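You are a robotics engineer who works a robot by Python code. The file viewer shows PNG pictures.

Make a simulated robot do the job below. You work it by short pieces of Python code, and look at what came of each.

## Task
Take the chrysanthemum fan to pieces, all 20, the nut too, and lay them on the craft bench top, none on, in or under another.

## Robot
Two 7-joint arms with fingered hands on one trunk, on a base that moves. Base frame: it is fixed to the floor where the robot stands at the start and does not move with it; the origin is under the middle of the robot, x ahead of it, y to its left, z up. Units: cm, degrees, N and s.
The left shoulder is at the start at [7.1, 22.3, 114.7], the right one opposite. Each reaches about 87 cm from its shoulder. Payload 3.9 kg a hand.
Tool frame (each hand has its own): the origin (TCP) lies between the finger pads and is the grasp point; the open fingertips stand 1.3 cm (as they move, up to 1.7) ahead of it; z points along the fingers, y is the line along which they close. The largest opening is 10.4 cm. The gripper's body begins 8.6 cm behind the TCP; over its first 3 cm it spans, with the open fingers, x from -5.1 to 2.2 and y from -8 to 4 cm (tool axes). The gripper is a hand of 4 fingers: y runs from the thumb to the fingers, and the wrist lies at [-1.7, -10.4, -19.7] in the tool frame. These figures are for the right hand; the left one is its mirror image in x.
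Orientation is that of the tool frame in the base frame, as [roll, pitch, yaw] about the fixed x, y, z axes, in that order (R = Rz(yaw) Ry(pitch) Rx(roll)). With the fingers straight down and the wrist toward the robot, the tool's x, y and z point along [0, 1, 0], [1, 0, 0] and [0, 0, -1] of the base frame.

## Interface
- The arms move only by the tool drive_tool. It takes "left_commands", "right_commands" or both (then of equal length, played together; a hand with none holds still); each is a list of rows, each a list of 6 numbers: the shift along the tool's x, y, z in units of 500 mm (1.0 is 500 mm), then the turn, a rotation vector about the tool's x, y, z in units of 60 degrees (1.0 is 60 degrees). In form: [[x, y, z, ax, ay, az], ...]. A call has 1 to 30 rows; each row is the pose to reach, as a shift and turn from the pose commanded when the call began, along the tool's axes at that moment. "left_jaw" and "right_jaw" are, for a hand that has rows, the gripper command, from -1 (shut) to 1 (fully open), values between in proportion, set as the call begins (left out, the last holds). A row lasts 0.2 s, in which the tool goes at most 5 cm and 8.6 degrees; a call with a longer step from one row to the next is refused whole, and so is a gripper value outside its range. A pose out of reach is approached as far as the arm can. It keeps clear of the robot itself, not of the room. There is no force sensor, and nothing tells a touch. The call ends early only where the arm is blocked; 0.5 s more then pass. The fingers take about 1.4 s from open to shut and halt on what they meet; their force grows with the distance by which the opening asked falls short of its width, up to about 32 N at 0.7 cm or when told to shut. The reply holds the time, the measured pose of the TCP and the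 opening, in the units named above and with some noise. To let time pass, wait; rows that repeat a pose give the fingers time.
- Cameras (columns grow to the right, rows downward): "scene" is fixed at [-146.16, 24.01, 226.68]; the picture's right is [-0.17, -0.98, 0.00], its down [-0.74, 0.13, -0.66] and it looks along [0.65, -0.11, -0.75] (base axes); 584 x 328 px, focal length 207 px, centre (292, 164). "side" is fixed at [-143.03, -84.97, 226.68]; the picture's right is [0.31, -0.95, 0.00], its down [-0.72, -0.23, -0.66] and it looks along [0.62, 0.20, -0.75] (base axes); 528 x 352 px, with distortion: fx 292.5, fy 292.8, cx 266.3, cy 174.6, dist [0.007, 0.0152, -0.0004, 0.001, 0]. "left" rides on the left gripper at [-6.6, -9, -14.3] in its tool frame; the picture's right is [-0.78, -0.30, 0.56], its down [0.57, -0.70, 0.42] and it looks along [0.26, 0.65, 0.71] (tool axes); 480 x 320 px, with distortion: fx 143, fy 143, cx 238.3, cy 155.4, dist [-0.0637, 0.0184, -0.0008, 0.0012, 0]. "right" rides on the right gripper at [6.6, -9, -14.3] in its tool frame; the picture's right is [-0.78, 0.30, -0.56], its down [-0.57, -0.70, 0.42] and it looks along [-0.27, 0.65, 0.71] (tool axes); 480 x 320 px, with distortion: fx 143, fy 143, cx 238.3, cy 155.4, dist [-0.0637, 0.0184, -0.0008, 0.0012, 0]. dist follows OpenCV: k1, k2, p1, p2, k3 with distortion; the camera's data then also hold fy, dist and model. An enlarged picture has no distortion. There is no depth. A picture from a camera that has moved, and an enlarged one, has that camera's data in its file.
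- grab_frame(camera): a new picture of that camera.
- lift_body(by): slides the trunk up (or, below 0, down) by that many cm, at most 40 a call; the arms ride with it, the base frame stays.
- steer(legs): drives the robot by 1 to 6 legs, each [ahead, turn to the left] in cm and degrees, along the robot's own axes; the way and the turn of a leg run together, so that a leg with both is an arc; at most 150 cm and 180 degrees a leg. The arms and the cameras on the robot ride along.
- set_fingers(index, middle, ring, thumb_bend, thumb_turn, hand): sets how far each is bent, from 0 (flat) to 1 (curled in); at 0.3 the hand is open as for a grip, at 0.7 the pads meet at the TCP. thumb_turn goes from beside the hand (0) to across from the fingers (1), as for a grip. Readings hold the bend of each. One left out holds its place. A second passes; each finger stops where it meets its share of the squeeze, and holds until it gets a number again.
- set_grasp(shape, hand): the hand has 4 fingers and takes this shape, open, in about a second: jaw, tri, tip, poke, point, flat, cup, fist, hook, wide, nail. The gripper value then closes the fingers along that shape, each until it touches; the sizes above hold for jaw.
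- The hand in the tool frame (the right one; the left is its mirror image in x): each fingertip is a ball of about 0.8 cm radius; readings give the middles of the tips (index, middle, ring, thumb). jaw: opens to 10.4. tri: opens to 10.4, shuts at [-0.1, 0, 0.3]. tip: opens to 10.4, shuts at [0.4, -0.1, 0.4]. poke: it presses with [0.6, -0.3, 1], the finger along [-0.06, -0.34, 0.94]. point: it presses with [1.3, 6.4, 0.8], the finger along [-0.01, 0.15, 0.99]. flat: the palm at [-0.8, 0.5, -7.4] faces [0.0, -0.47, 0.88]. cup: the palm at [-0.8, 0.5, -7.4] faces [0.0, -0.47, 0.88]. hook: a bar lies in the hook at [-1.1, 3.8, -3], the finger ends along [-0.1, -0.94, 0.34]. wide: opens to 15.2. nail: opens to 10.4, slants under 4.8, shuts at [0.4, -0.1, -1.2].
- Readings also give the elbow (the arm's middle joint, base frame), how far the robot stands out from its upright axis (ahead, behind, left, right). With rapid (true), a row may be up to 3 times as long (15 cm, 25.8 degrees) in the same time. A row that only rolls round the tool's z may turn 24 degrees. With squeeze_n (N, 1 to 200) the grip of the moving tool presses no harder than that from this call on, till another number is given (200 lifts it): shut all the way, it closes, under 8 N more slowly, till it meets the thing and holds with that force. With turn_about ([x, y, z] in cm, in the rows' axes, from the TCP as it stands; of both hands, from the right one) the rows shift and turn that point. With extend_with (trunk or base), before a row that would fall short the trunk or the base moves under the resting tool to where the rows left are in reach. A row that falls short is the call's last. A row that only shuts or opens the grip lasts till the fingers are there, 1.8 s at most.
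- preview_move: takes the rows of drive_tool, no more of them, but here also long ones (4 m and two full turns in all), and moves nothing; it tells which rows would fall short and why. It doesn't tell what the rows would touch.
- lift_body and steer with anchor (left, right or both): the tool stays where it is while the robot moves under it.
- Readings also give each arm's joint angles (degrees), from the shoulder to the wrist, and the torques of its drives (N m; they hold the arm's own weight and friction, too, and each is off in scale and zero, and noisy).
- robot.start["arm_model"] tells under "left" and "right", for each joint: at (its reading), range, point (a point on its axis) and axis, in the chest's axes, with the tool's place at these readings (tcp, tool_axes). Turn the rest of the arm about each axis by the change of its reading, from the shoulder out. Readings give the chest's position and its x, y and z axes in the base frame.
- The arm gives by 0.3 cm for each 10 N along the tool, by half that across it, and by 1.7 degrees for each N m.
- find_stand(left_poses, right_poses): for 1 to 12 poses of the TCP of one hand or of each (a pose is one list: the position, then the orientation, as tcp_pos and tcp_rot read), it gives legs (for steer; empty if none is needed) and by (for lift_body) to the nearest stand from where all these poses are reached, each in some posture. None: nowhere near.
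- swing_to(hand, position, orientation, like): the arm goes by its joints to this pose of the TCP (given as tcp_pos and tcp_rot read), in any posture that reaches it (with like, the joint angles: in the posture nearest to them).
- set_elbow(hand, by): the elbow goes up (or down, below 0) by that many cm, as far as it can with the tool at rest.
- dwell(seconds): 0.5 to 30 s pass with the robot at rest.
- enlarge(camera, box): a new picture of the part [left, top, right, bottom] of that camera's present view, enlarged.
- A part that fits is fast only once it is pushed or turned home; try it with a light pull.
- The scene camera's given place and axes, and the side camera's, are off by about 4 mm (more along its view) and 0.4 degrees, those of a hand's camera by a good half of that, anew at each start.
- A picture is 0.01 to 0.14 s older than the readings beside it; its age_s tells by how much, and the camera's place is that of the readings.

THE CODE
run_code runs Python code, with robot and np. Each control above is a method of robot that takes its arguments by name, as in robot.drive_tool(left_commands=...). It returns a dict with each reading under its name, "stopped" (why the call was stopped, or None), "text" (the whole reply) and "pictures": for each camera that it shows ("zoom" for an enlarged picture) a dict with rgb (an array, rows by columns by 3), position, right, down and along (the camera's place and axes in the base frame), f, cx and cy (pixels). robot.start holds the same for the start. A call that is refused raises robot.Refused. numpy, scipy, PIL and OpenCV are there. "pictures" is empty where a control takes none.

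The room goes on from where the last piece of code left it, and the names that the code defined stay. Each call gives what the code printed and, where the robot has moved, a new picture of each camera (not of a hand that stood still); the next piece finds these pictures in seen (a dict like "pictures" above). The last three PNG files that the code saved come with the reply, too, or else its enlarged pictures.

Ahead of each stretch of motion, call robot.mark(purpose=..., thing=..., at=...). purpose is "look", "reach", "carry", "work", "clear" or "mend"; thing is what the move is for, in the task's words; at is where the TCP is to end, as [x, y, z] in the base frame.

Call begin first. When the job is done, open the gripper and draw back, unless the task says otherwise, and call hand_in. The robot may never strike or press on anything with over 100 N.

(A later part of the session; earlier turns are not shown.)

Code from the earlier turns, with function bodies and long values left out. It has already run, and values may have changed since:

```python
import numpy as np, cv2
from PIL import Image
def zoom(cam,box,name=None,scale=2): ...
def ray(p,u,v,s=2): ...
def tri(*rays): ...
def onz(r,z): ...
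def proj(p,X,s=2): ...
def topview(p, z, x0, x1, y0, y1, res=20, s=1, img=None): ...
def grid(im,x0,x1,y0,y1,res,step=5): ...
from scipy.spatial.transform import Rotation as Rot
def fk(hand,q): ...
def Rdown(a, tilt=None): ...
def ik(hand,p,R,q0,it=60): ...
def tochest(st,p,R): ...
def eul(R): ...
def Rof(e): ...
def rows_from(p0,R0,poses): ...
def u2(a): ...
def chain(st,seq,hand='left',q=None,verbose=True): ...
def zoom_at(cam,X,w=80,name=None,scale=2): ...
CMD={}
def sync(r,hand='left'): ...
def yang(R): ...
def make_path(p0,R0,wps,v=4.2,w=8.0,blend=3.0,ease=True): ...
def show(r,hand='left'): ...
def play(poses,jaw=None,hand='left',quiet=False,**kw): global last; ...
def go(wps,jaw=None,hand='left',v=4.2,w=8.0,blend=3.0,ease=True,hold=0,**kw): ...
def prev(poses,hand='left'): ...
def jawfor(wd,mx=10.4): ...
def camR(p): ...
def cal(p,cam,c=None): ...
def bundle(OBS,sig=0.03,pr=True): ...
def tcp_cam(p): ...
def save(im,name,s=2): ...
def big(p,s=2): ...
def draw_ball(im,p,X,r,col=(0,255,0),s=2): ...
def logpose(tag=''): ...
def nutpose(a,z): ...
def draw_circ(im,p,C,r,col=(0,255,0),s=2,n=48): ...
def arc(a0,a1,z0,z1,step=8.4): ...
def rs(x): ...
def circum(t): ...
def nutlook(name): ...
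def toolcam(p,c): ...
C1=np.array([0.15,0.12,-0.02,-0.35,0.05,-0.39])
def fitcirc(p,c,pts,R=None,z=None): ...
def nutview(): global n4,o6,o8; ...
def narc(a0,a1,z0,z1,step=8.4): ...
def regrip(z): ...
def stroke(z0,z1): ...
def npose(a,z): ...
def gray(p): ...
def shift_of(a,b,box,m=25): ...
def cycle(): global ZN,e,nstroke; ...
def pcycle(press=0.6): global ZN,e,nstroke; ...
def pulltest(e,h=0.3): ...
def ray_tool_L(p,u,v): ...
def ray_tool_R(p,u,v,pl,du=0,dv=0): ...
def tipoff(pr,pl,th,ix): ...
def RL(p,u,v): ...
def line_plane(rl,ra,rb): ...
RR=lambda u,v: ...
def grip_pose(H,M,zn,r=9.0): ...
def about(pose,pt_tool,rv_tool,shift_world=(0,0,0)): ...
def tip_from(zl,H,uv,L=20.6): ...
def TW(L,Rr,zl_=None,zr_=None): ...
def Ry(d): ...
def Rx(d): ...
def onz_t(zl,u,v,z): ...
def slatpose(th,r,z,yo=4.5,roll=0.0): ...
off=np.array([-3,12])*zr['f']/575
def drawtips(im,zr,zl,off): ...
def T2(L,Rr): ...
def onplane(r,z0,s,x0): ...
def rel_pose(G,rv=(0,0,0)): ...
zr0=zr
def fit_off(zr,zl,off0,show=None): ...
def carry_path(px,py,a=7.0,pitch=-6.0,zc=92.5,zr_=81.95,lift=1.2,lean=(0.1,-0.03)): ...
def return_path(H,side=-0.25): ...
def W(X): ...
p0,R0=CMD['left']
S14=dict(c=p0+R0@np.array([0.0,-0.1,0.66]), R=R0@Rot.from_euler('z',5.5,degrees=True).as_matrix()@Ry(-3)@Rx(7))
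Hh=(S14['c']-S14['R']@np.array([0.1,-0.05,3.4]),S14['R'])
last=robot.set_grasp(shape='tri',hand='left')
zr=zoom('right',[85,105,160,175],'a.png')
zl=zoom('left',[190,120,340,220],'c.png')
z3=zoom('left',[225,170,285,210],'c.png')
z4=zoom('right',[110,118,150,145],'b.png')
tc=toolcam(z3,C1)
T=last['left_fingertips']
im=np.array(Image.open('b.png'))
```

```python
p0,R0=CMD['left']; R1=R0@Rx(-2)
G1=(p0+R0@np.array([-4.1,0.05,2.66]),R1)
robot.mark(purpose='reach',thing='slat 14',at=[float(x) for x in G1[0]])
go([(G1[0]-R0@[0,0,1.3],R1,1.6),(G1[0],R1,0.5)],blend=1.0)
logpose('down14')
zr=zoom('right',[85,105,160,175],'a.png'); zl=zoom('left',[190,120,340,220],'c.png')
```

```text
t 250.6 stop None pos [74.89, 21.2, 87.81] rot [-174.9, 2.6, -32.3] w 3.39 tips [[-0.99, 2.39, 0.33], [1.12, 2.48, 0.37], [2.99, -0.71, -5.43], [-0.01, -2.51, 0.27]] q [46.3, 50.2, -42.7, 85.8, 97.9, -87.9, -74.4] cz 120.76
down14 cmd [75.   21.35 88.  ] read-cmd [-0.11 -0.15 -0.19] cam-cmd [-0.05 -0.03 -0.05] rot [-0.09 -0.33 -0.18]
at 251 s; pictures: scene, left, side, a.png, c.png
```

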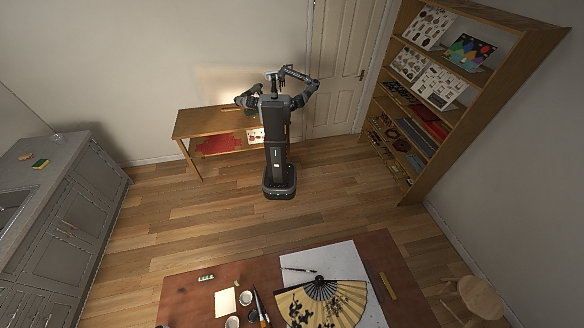

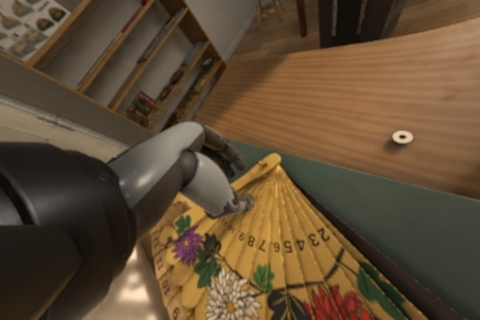

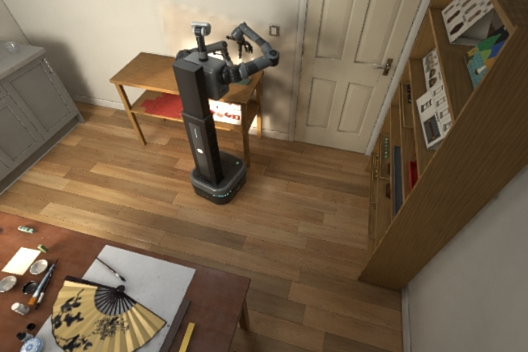

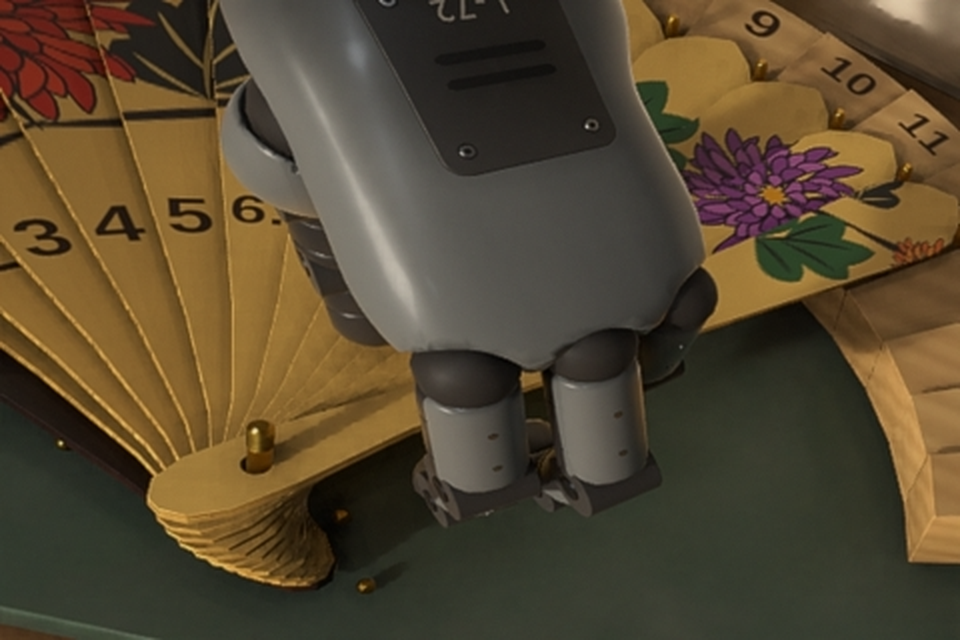

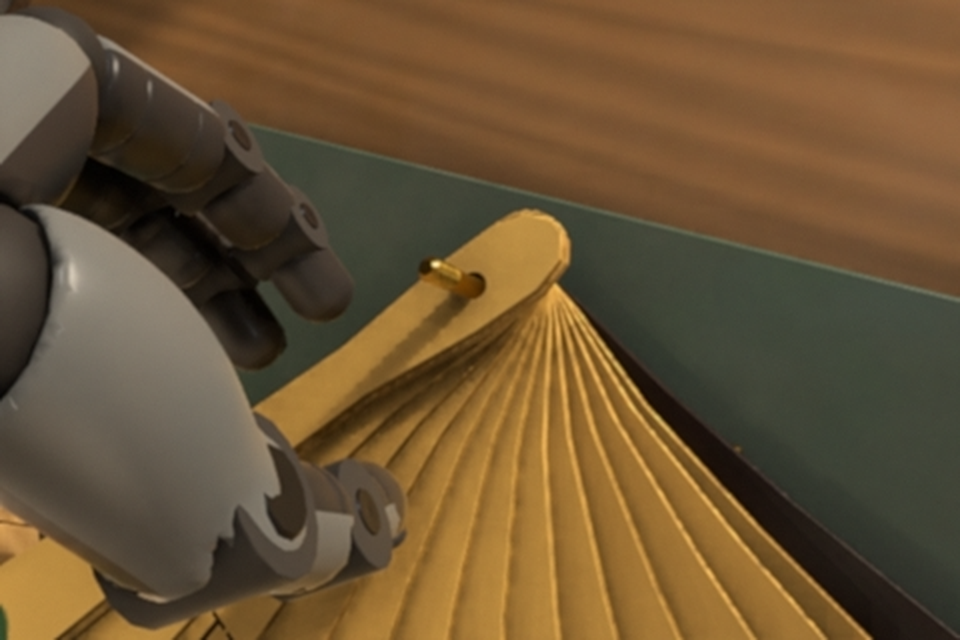

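```python
print(zr['position'],zr0['position'])
for nm,L,Rr in [('hole',(472,286),(257,463)),('top',(427,265),(261,426))]:
    X,e=T2(L,Rr); print(nm,X,e,W(X))
for nm,L,Ra,Rb in [('leftW',(358,398),(385,388),(330,403)),('rightW',(343,347),(410,428),(340,460))]:
    X=line_plane(ray_tool_L(zl,*L),ray_tool_R(zr,*Ra,zl,*off),ray_tool_R(zr,*Rb,zl,*off)); print(nm,X,W(X))
im=np.array(Image.open('a.png')); drawtips(im,zr,zl,off); Image.fromarray(im[270:560,280:660]).resize((1140,870),Image.LANCZOS).save('a.png')
```

```text
[ 57.98   9.11 127.18] [ 57.88   9.11 127.1 ]
hole [-3.83  0.25  0.57] [0.05, 0.05] [71.63 23.22 87.61]
top [-3.6   0.07 -1.13] [0.07, 0.07] [71.92 23.08 89.31]
leftW [-0.82 -0.54  0.45] [74.6  22.28 87.64]
rightW [-0.9   0.71  0.52] [73.87 21.28 87.47]
at 251 s; pictures: a.png
```

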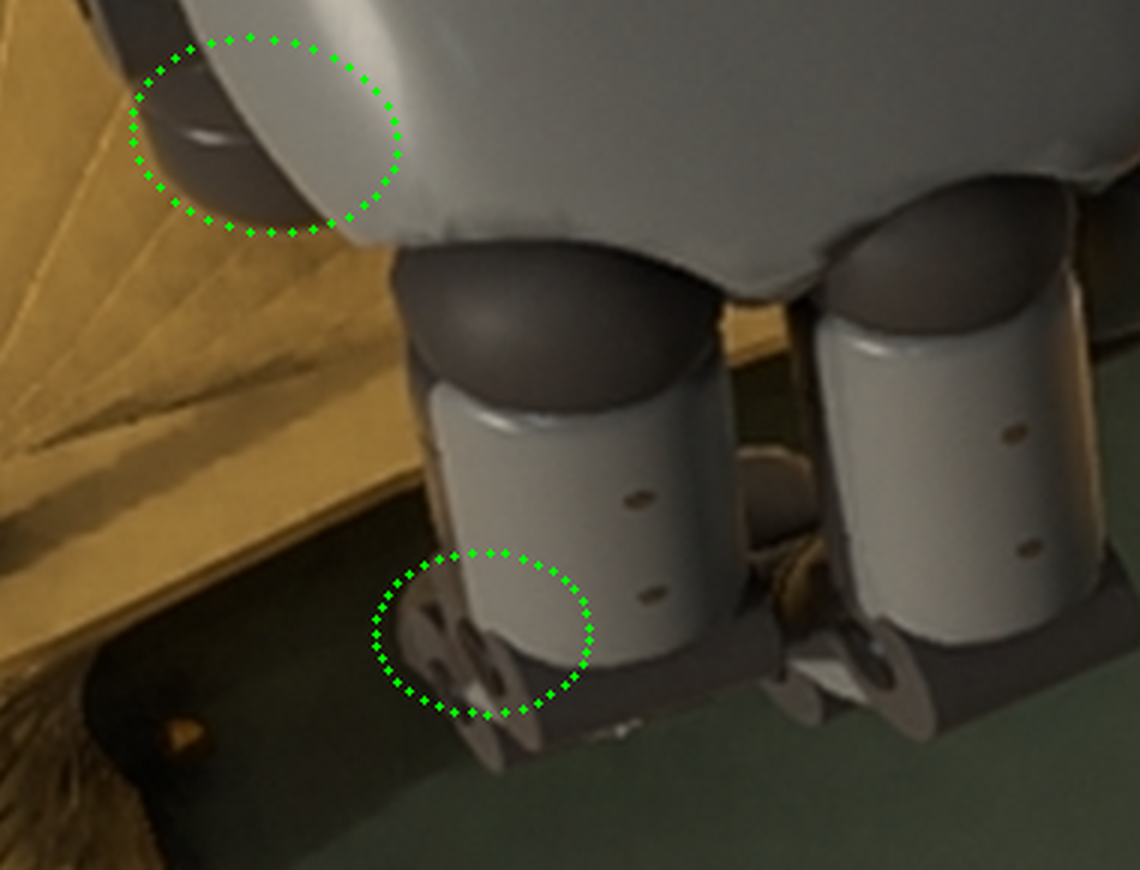

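```python
p0,R0=CMD['left']
P1=(p0+R0@np.array([0.2,0.1,-0.2]),R0)
play([P1],quiet=True)
logpose('adj')
zr=zoom('right',[85,105,160,175]); zl=zoom('left',[190,120,340,220],'b.png')
play([P1],jaw=-1,squeeze_n=5)
logpose('shut14')
zr=zoom('right',[85,105,160,175],'a.png'); zl=zoom('left',[190,120,340,220],'c.png')
```

```text
adj cmd [75.12 21.14 88.18] read-cmd [-0.14 -0.02 -0.09] cam-cmd [-0.02 -0.1   0.05] rot [-0.06 -0.3  -0.21]
t 252.9 stop None pos [75.03, 20.91, 88.26] rot [-174.9, 2.6, -32.4] w 0.69 tips [[-0.74, 1.07, 0.39], [1.05, 0.81, 0.43], [2.98, -0.59, -5.95], [-0.1, -0.88, 0.2]] q [46.9, 49.9, -42.7, 85.5, 98.0, -88.2, -74.1] cz 120.91
shut14 cmd [75.12 21.14 88.18] read-cmd [-0.09 -0.23  0.08] cam-cmd [-0.1  -0.16  0.13] rot [-0.21 -0.28 -0.3 ]
at 253 s; pictures: scene, left, side, b.png, a.png, c.png
```

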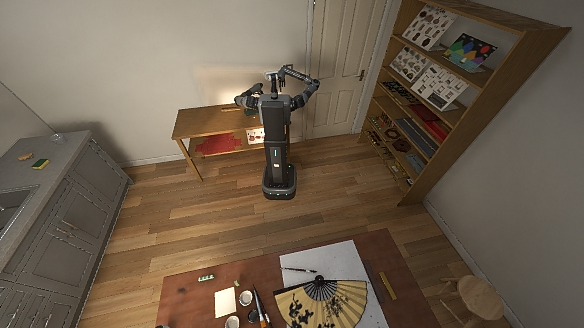

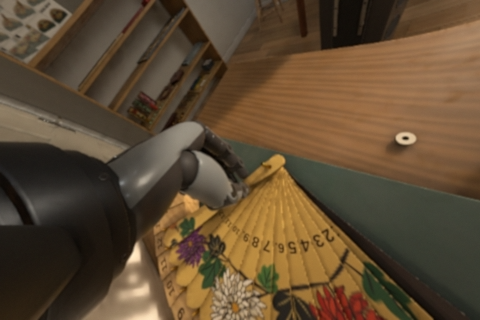

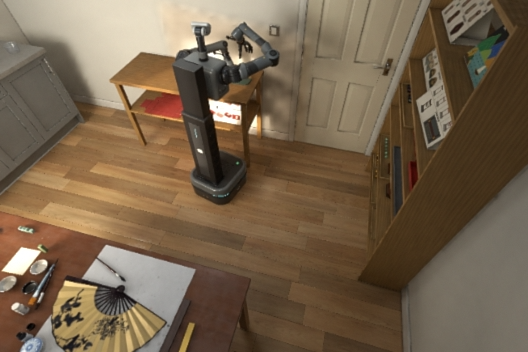

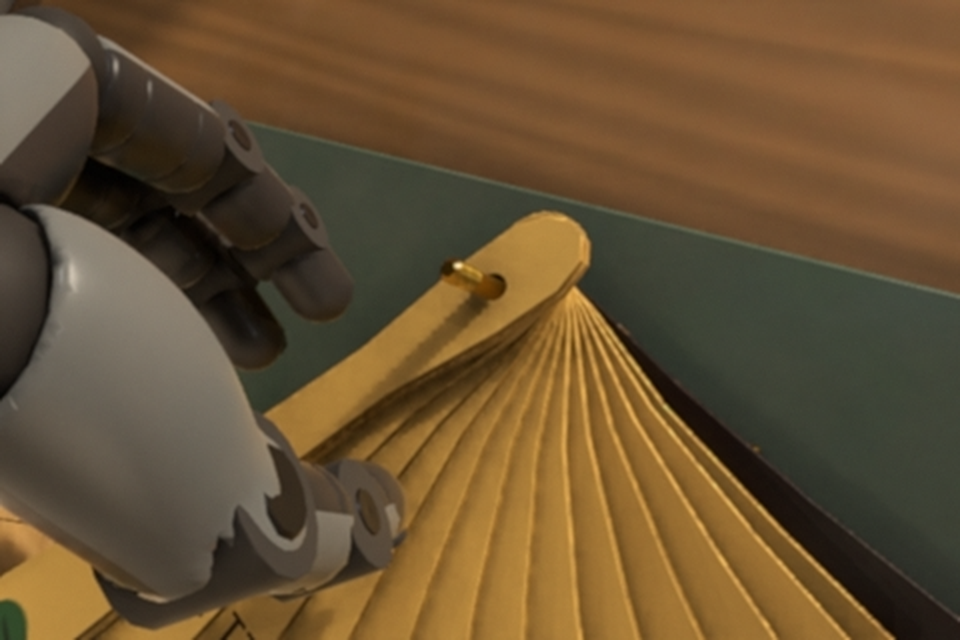

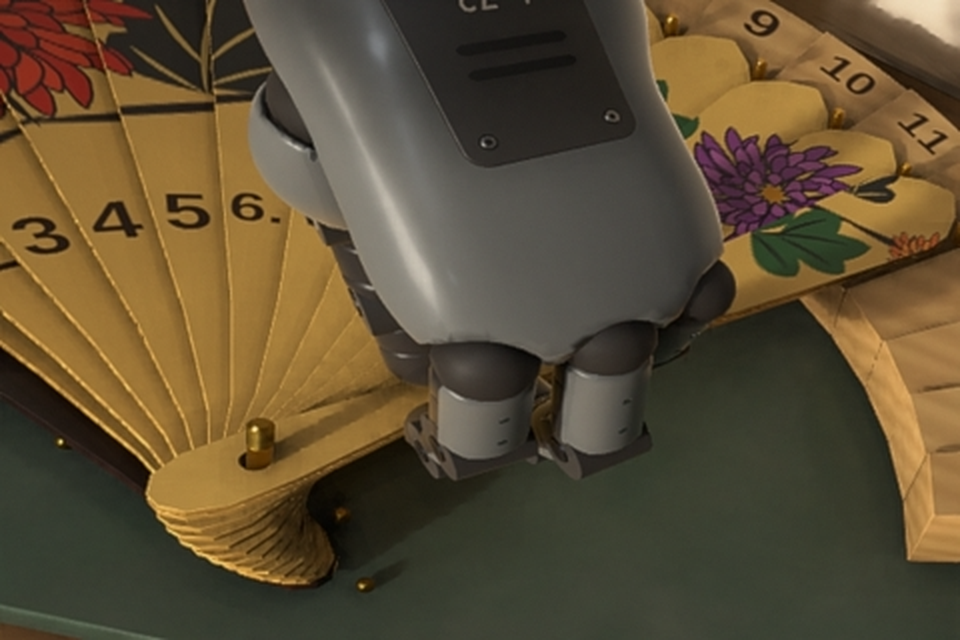

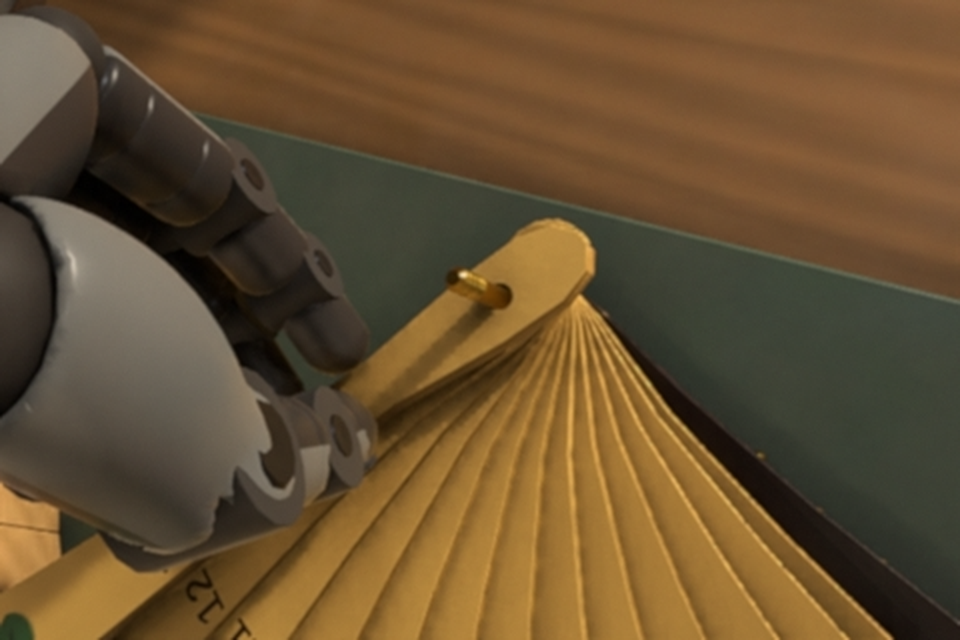

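```python
p0,R0=CMD['left']; LE=np.array([0.16,-0.075,1.0])
robot.mark(purpose='carry',thing='slat 14',at=[76.3,57.0,82.8])
play([(p0+LE*0.25,R0),(p0+LE*0.5,R0),(p0+LE*0.75,R0)])
logpose('lift14')
zr=zoom('right',[85,105,160,175],'a.png'); zl=zoom('left',[190,120,340,220],'c.png')
```

```text
t 254.0 stop None pos [75.13, 20.92, 88.84] rot [-174.9, 2.8, -32.4] w 0.56 tips [[-0.77, 0.87, 0.33], [1.11, 0.8, 0.34], [3.05, -0.53, -6.34], [-0.1, -0.73, 0.08]] q [47.4, 49.9, -42.4, 85.4, 98.3, -88.8, -73.9] cz 120.9
lift14 cmd [75.24 21.08 88.93] read-cmd [-0.11 -0.16 -0.09] cam-cmd [ 0.1  -0.14  0.04] rot [-0.16 -0.33 -0.24]
at 255 s; pictures: scene, left, side, a.png, c.png
```

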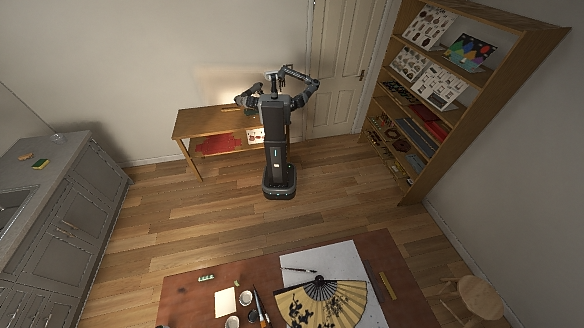

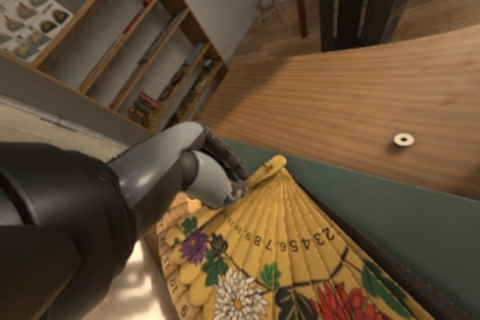

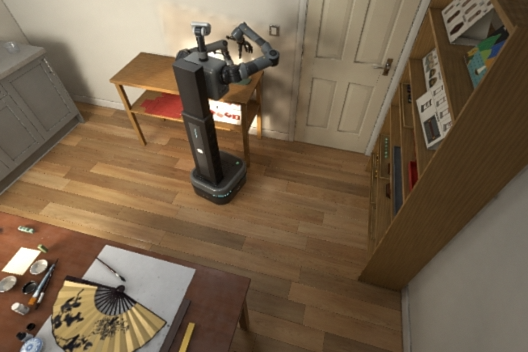

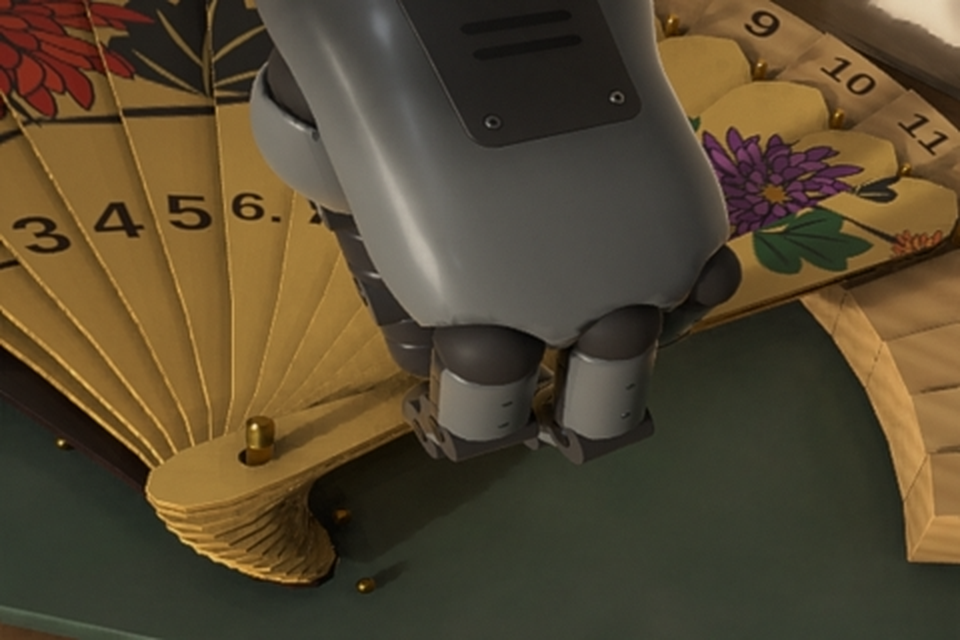

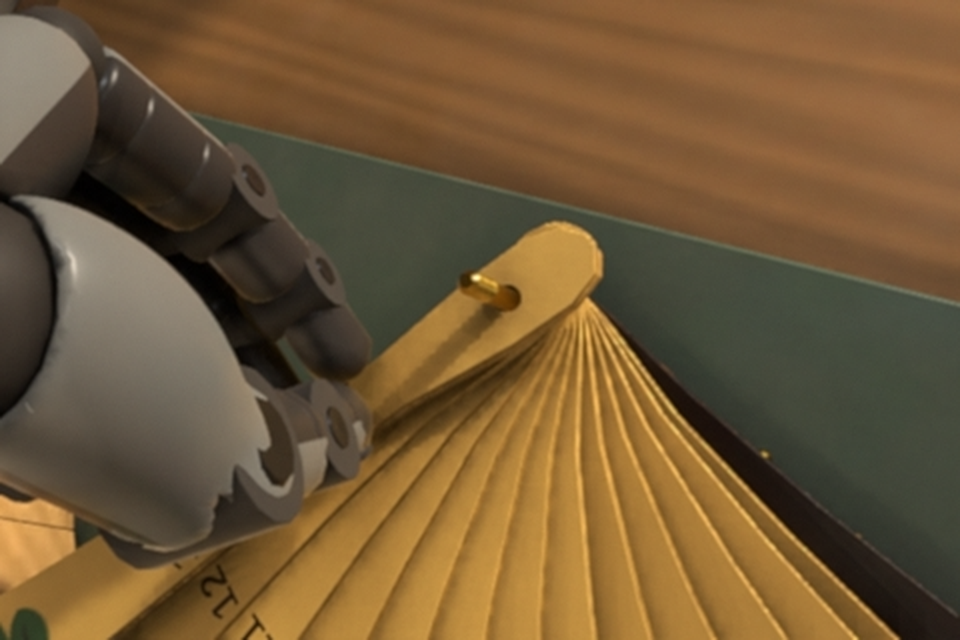

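```python
zb=zoom('right',[145,118,181,142],'b.png'); zc=zoom('left',[130,170,250,290],'c.png')
for n in ['b.png','c.png']:
    im=np.array(Image.open(n)).astype(float); im=(255*np.clip(im/220,0,1)**0.9).astype(np.uint8); Image.fromarray(im).save(n)
```

```text
at 257 s; pictures: b.png, c.png
```

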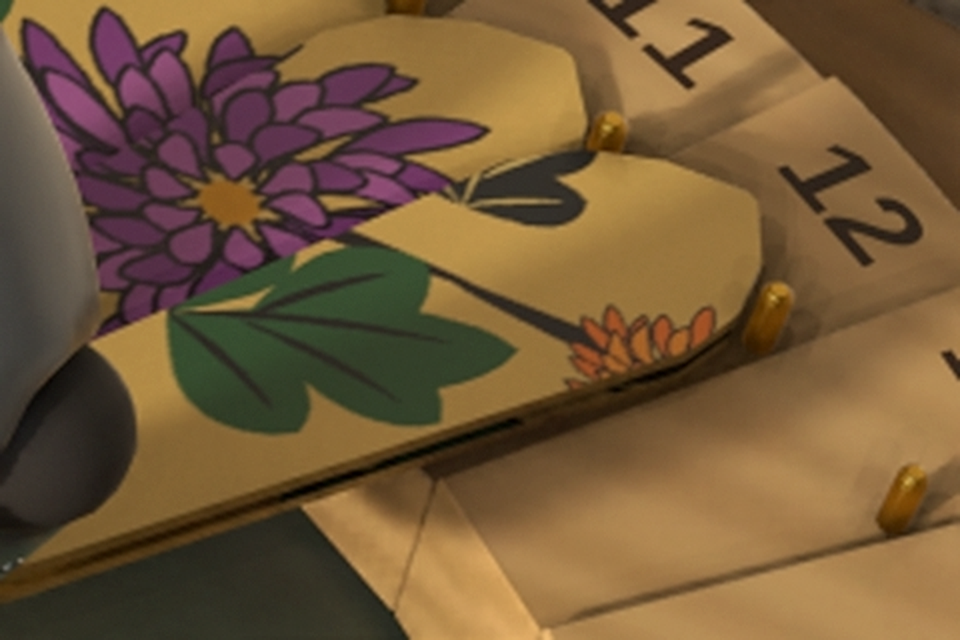

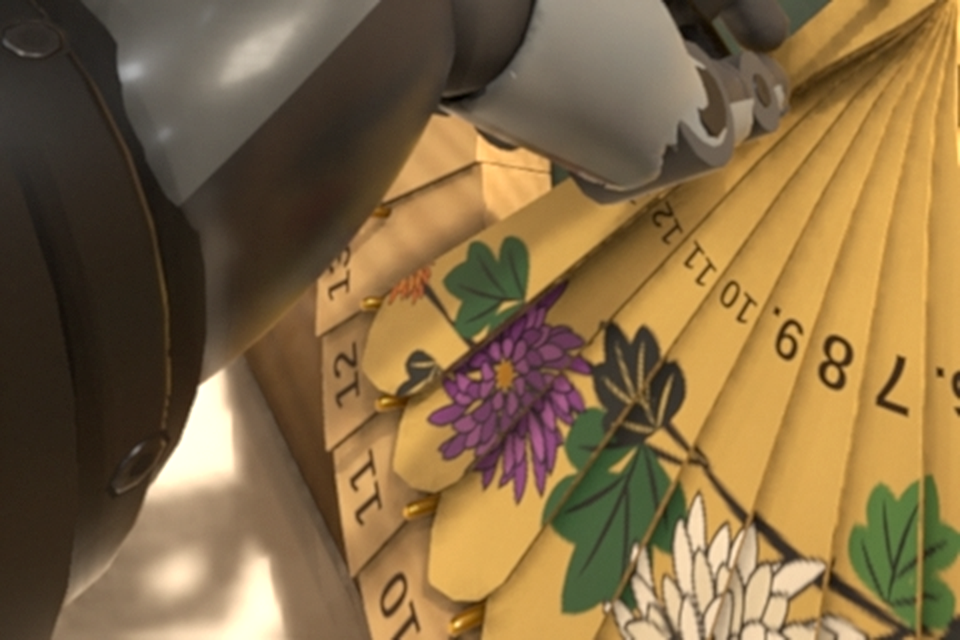

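```python
p0,R0=CMD['left']; R1=R0@Rot.from_euler('z',-5,degrees=True).as_matrix()@Rx(-2)
G1=(p0+R0@np.array([-3.15,0.05,0.45]),R1)
robot.mark(purpose='mend',thing='slat 14',at=[float(x) for x in G1[0]])
play([(p0,R0)],jaw=jawfor(3.8),quiet=True)
go([(p0+R0@np.array([-2.6,0.05,0.0]),R1,1.2),(G1[0],R1,0.6)],blend=0.6)
logpose('hub14')
zr=zoom('right',[80,135,140,175],'a.png'); zl=zoom('left',[210,140,300,200],'c.png')
```

```text
t 260.0 stop None pos [72.48, 22.6, 88.43] rot [-176.7, 2.3, -27.1] w 3.57 tips [[-0.87, 2.8, 0.34], [1.04, 2.63, 0.44], [3.05, -0.69, -5.38], [0.07, -2.76, 0.31]] q [40.0, 56.1, -38.9, 95.0, 99.9, -84.2, -68.8] cz 120.83
hub14 cmd [72.55 22.75 88.64] read-cmd [-0.07 -0.15 -0.21] cam-cmd [-0.07  0.08 -0.09] rot [-0.09 -0.27 -0.03]
at 260 s; pictures: scene, left, side, a.png, c.png
```

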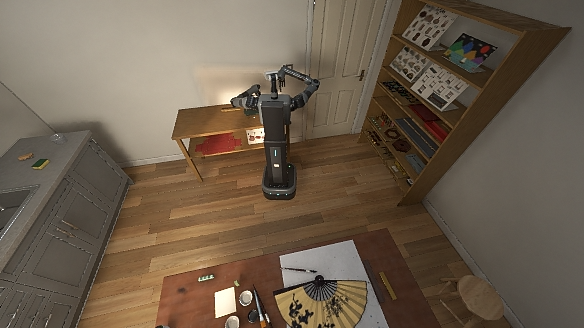

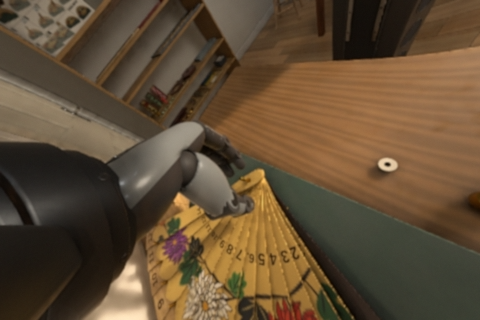

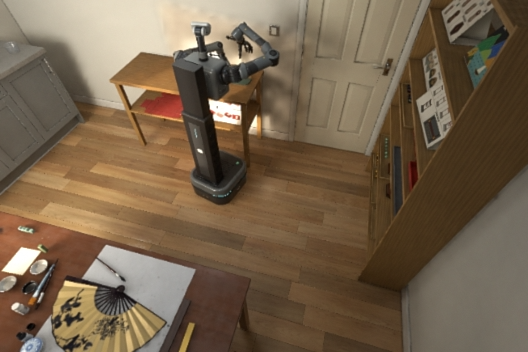

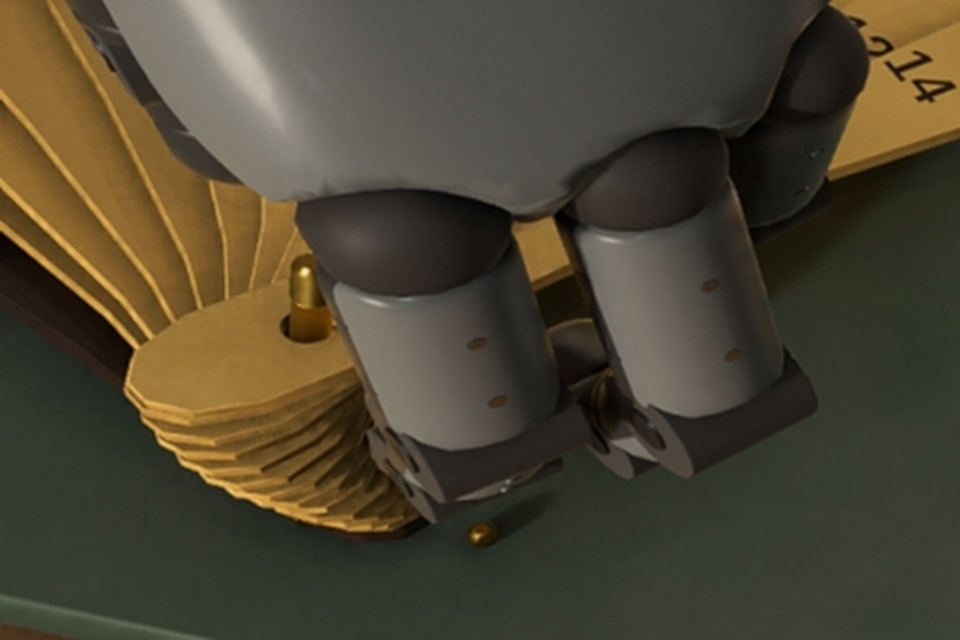

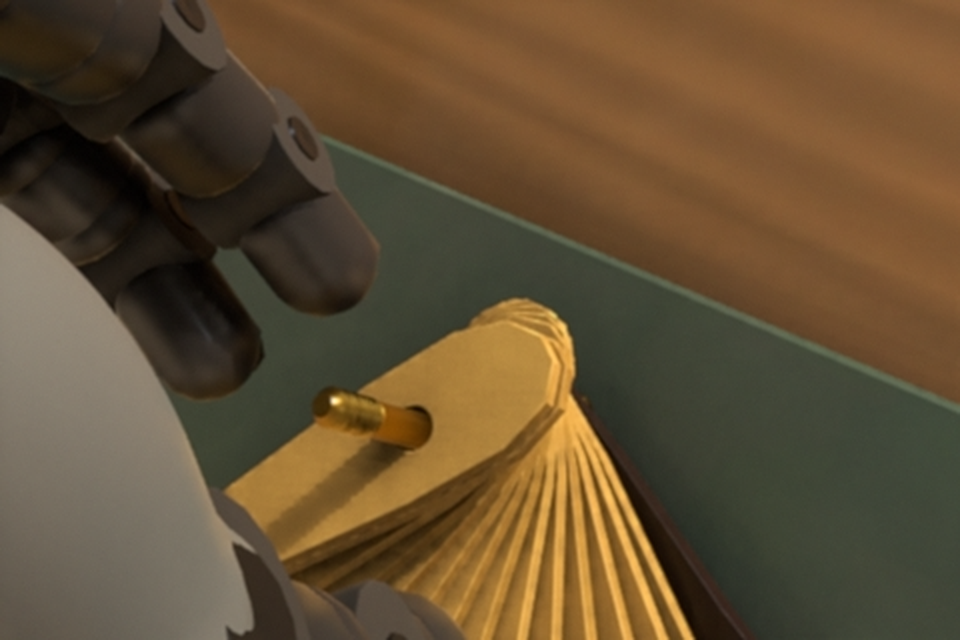

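```python
for i in range(3):
    a=robot.grab_frame(camera='left')['pictures']['left']; b=robot.grab_frame(camera='right')['pictures']['right']; print(a['position'],b['position'],b['along'])
off=np.array([-3,12])*zr['f']/575
for nm,L,Rr in [('hole',(411,427),(304,326)),('top',(323,405),(303,262)),('vR',(452,332),(272,400)),('v2',(507,320),(188,413)),('vL',(510,447),(190,312)),('v5',(550,402),(135,350))]:
    X,e=T2(L,Rr); print(nm,X,e,W(X))
im=np.array(Image.open('a.png')); drawtips(im,zr,zl,off)
pc,Rc=tcp_cam(zl); cc=dict(cal(zr,'right')); cc['cx']+=off[0]/2; cc['cy']+=off[1]/2; draw_ball(im,cc,pc+Rc@np.array(last['left_fingertips'][1]),0.72)
Image.fromarray(im).save('a.png')
```

```text
[ 70.81  32.82 103.61] [ 57.98   9.1  127.18] [ 0.5792 -0.3923 -0.7146]
[ 70.81  32.82 103.61] [ 57.98   9.1  127.18] [ 0.5792 -0.3923 -0.7146]
[ 70.81  32.82 103.61] [ 57.98   9.1  127.18] [ 0.5792 -0.3923 -0.7146]
hole [-0.88  0.08  1.18] [0.07, 0.07] [71.71 23.16 87.5 ]
top [-0.65 -0.08 -0.56] [0.06, 0.06] [72.01 23.08 89.24]
vR [-1.82  0.92  1.2 ] [0.11, 0.11] [70.49 22.84 87.48]
v2 [-2.59  0.61  1.17] [0.06, 0.06] [69.95 23.47 87.56]
vL [-1.8  -0.79  1.31] [0.15, 0.15] [71.29 24.36 87.46]
v5 [-2.53 -0.58  1.3 ] [0.11, 0.11] [70.54 24.51 87.49]
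at 260 s; pictures: a.png
```

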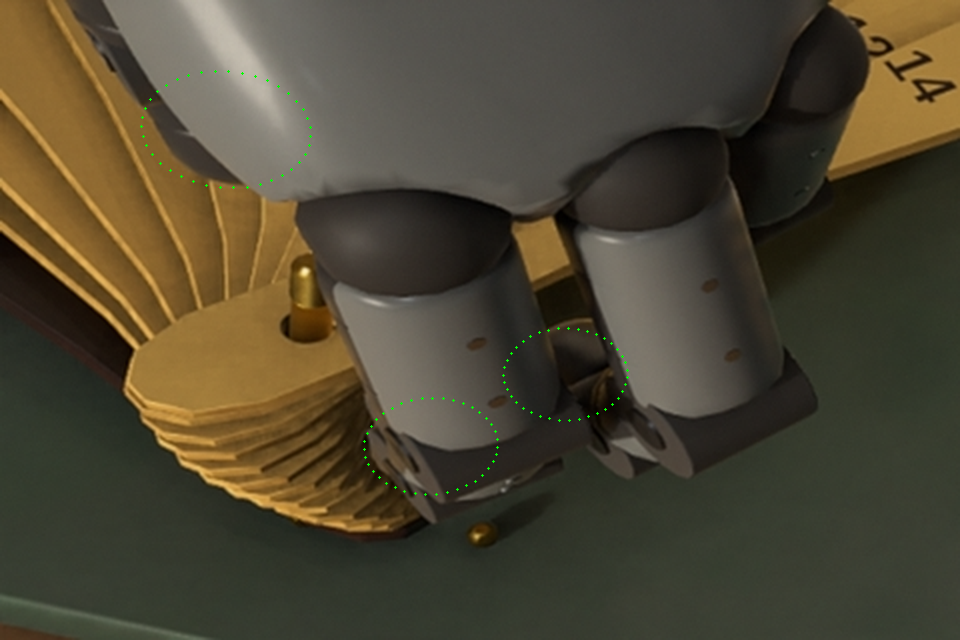

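```python
p0,R0=CMD['left']
G1=about((p0,R0),[0,0,0.35],[-4,0,0],R0@np.array([0.0,0.07,0.62]))
go([G1],v=0.25,w=2,ease=False)
logpose('hub14b')
zr=zoom('right',[80,135,140,175],'a.png'); zl=zoom('left',[210,140,300,200],'c.png')
```

```text
t 261.1 stop None pos [72.44, 22.65, 87.79] rot [179.1, 2.5, -27.3] w 3.57 tips [[-0.87, 2.8, 0.34], [1.04, 2.63, 0.44], [3.05, -0.69, -5.38], [0.07, -2.76, 0.31]] q [39.1, 54.8, -37.6, 91.6, 102.9, -84.6, -72.2] cz 120.83
hub14b cmd [72.52 22.75 88.02] read-cmd [-0.08 -0.1  -0.23] cam-cmd [ 0.08 -0.16 -0.16] rot [-0.17  0.09 -0.21]
at 261 s; pictures: scene, left, side, a.png, c.png
```

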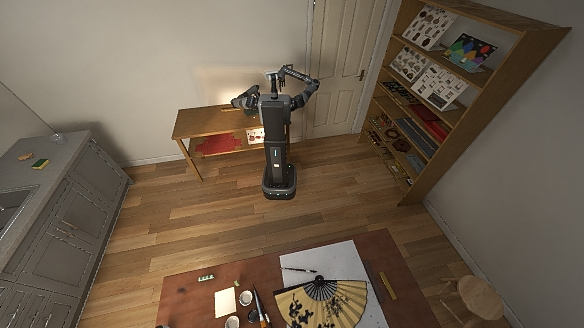

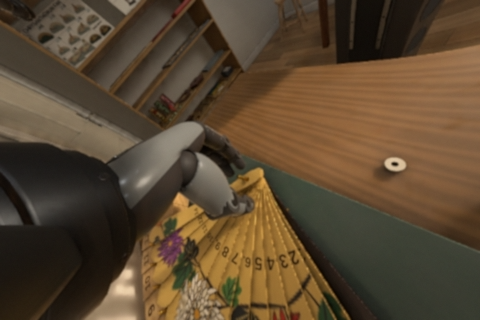

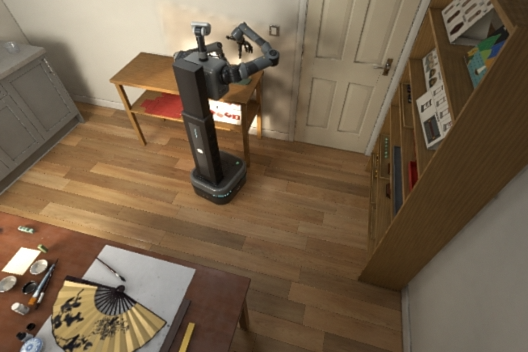

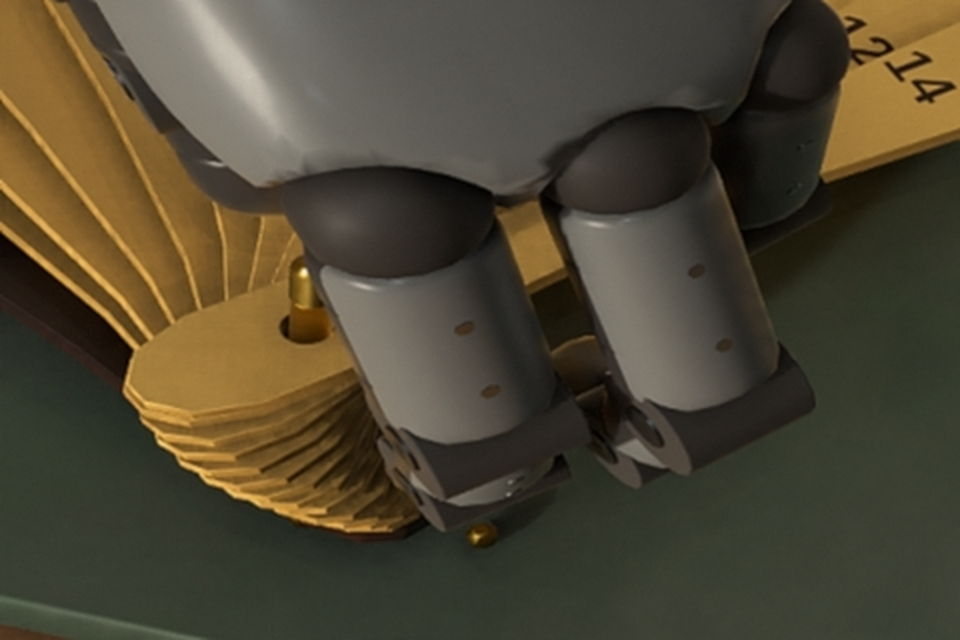

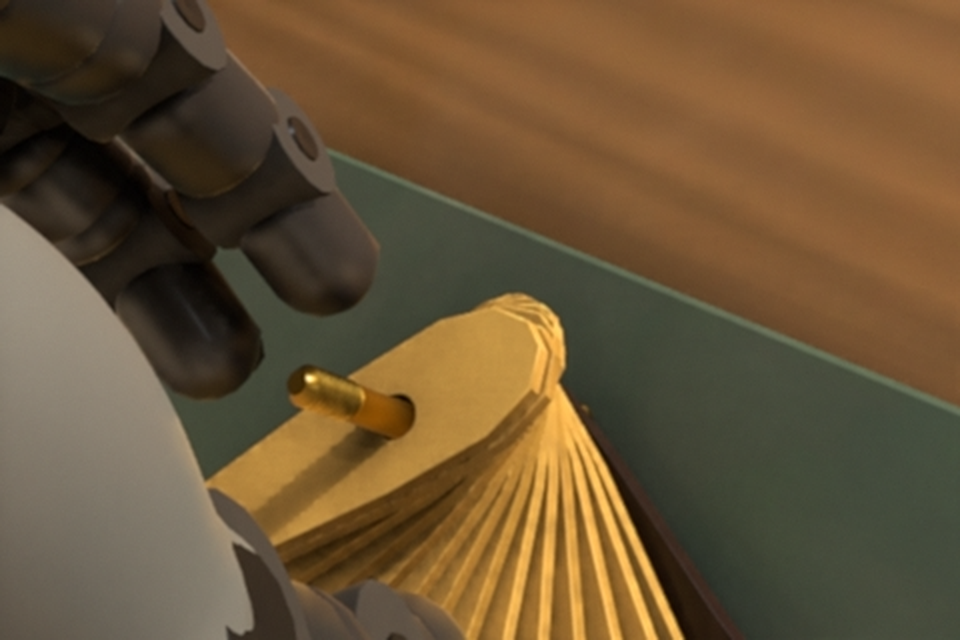

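```python
for nm,L,Rr in [('hole',(393,416),(303,327)),('top',(297,381),(302,263)),('vR',(437,320),(272,401)),('v2',(492,306),(188,414)),('vL',(489,436),(190,313))]:
    X,e=T2(L,Rr); print(nm,X,e,W(X))
im=np.array(Image.open('a.png')); drawtips(im,zr,zl,off)
pc,Rc=tcp_cam(zl); cc=dict(cal(zr,'right')); cc['cx']+=off[0]/2; cc['cy']+=off[1]/2; draw_ball(im,cc,pc+Rc@np.array(last['left_fingertips'][1]),0.72)
Image.fromarray(im).save('a.png')
```

```text
hole [-1.07 -0.12  0.41] [0.01, 0.01] [71.6  23.35 87.66]
top [-0.86 -0.15 -1.34] [0.0, 0.0] [71.88 23.27 89.4 ]
vR [-2.    0.72  0.5 ] [0.04, 0.04] [70.39 23.02 87.62]
v2 [-2.76  0.42  0.45] [0.01, 0.01] [69.85 23.64 87.7 ]
vL [-1.97 -0.99  0.47] [0.07, 0.07] [71.19 24.53 87.63]
at 261 s; pictures: a.png
```

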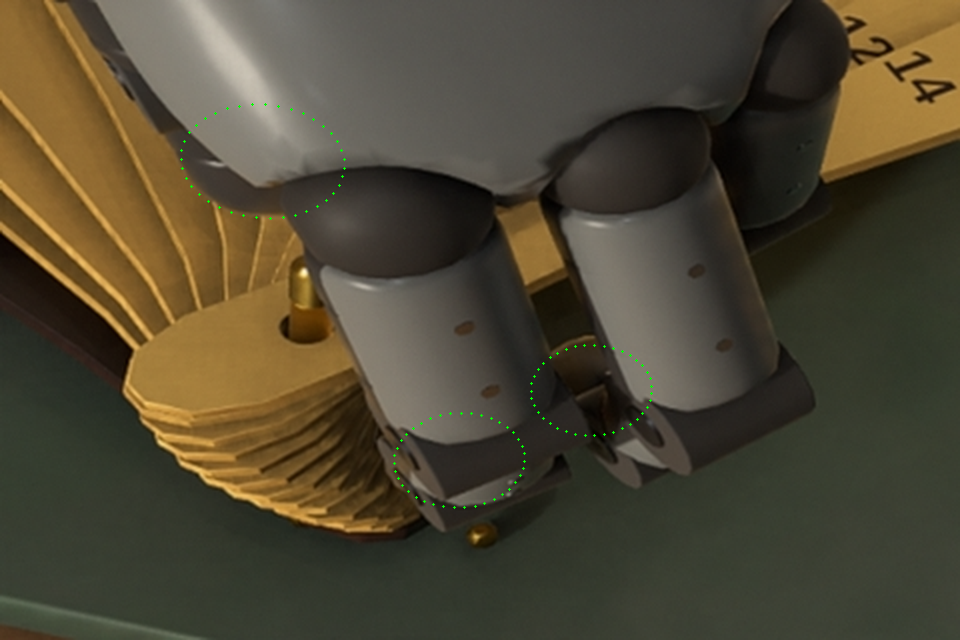

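```python
o0=off.copy()
for d in [(0,0),(-10,0),(0,-4),(-10,-4)]:
    off=o0+d; print(d,T2((393,416),(303,327)),T2((437,320),(272,401)))
off=o0
im=np.array(Image.open('a.png'))
z5=zoom('right',[80,135,140,175]); im=np.array(Image.fromarray(z5['rgb']).resize((960,640),Image.LANCZOS)); im=(255*(im/255)**0.6).astype(np.uint8)
cc=dict(cal(z5,'right')); cc['cx']+=off[0]/2; cc['cy']+=off[1]/2
for i,r in [(3,0.8),(1,0.72),(0,0.72)]: draw_ball(im,cc,pc+Rc@np.array(last['left_fingertips'][i]),r)
A=Image.fromarray(im[90:250,150:390]).resize((720,480),Image.LANCZOS); B=Image.fromarray(im[320:480,370:670]).resize((900,480),Image.LANCZOS)
o=Image.new('RGB',(900,960)); o.paste(A,(0,0)); o.paste(B,(0,480)); o.save('a.png')
```

```text
(0, 0) (array([-1.07, -0.12,  0.41]), [0.01, 0.01]) (array([-2.  ,  0.72,  0.5 ]), [0.04, 0.04])
(-10, 0) (array([-1.01, -0.08,  0.47]), [0.05, 0.05]) (array([-1.94,  0.76,  0.55]), [0.08, 0.08])
(0, -4) (array([-1.08, -0.09,  0.45]), [0.01, 0.01]) (array([-2.01,  0.75,  0.54]), [0.02, 0.02])
(-10, -4) (array([-1.01, -0.05,  0.52]), [0.03, 0.03]) (array([-1.95,  0.79,  0.6 ]), [0.06, 0.06])
at 261 s; pictures: a.png
```

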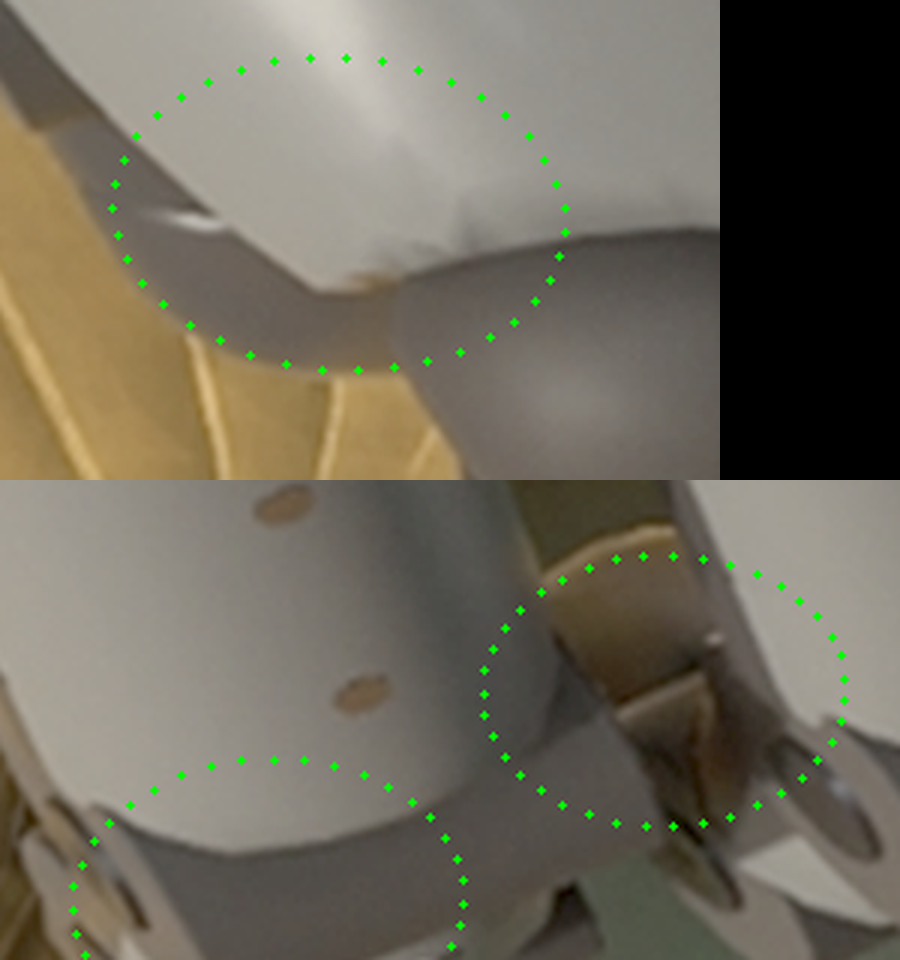

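```python
play([CMD['left']],jaw=-1,squeeze_n=5)
logpose('shut14')
zr=zoom('right',[80,135,140,175],'a.png'); zl=zoom('left',[210,140,300,200],'c.png')
```

```text
t 262.8 stop None pos [72.4, 22.6, 87.89] rot [179.1, 2.5, -27.3] w 1.28 tips [[-0.77, 1.32, 0.36], [1.06, 1.44, 0.37], [2.97, -0.73, -5.92], [-0.01, -1.48, 0.29]] q [39.1, 54.9, -37.5, 91.7, 102.9, -84.6, -72.2] cz 120.83
shut14 cmd [72.52 22.75 88.02] read-cmd [-0.12 -0.15 -0.13] cam-cmd [ 0.07 -0.07 -0.11] rot [-0.2   0.06 -0.25]
at 263 s; pictures: scene, left, side, a.png, c.png
```

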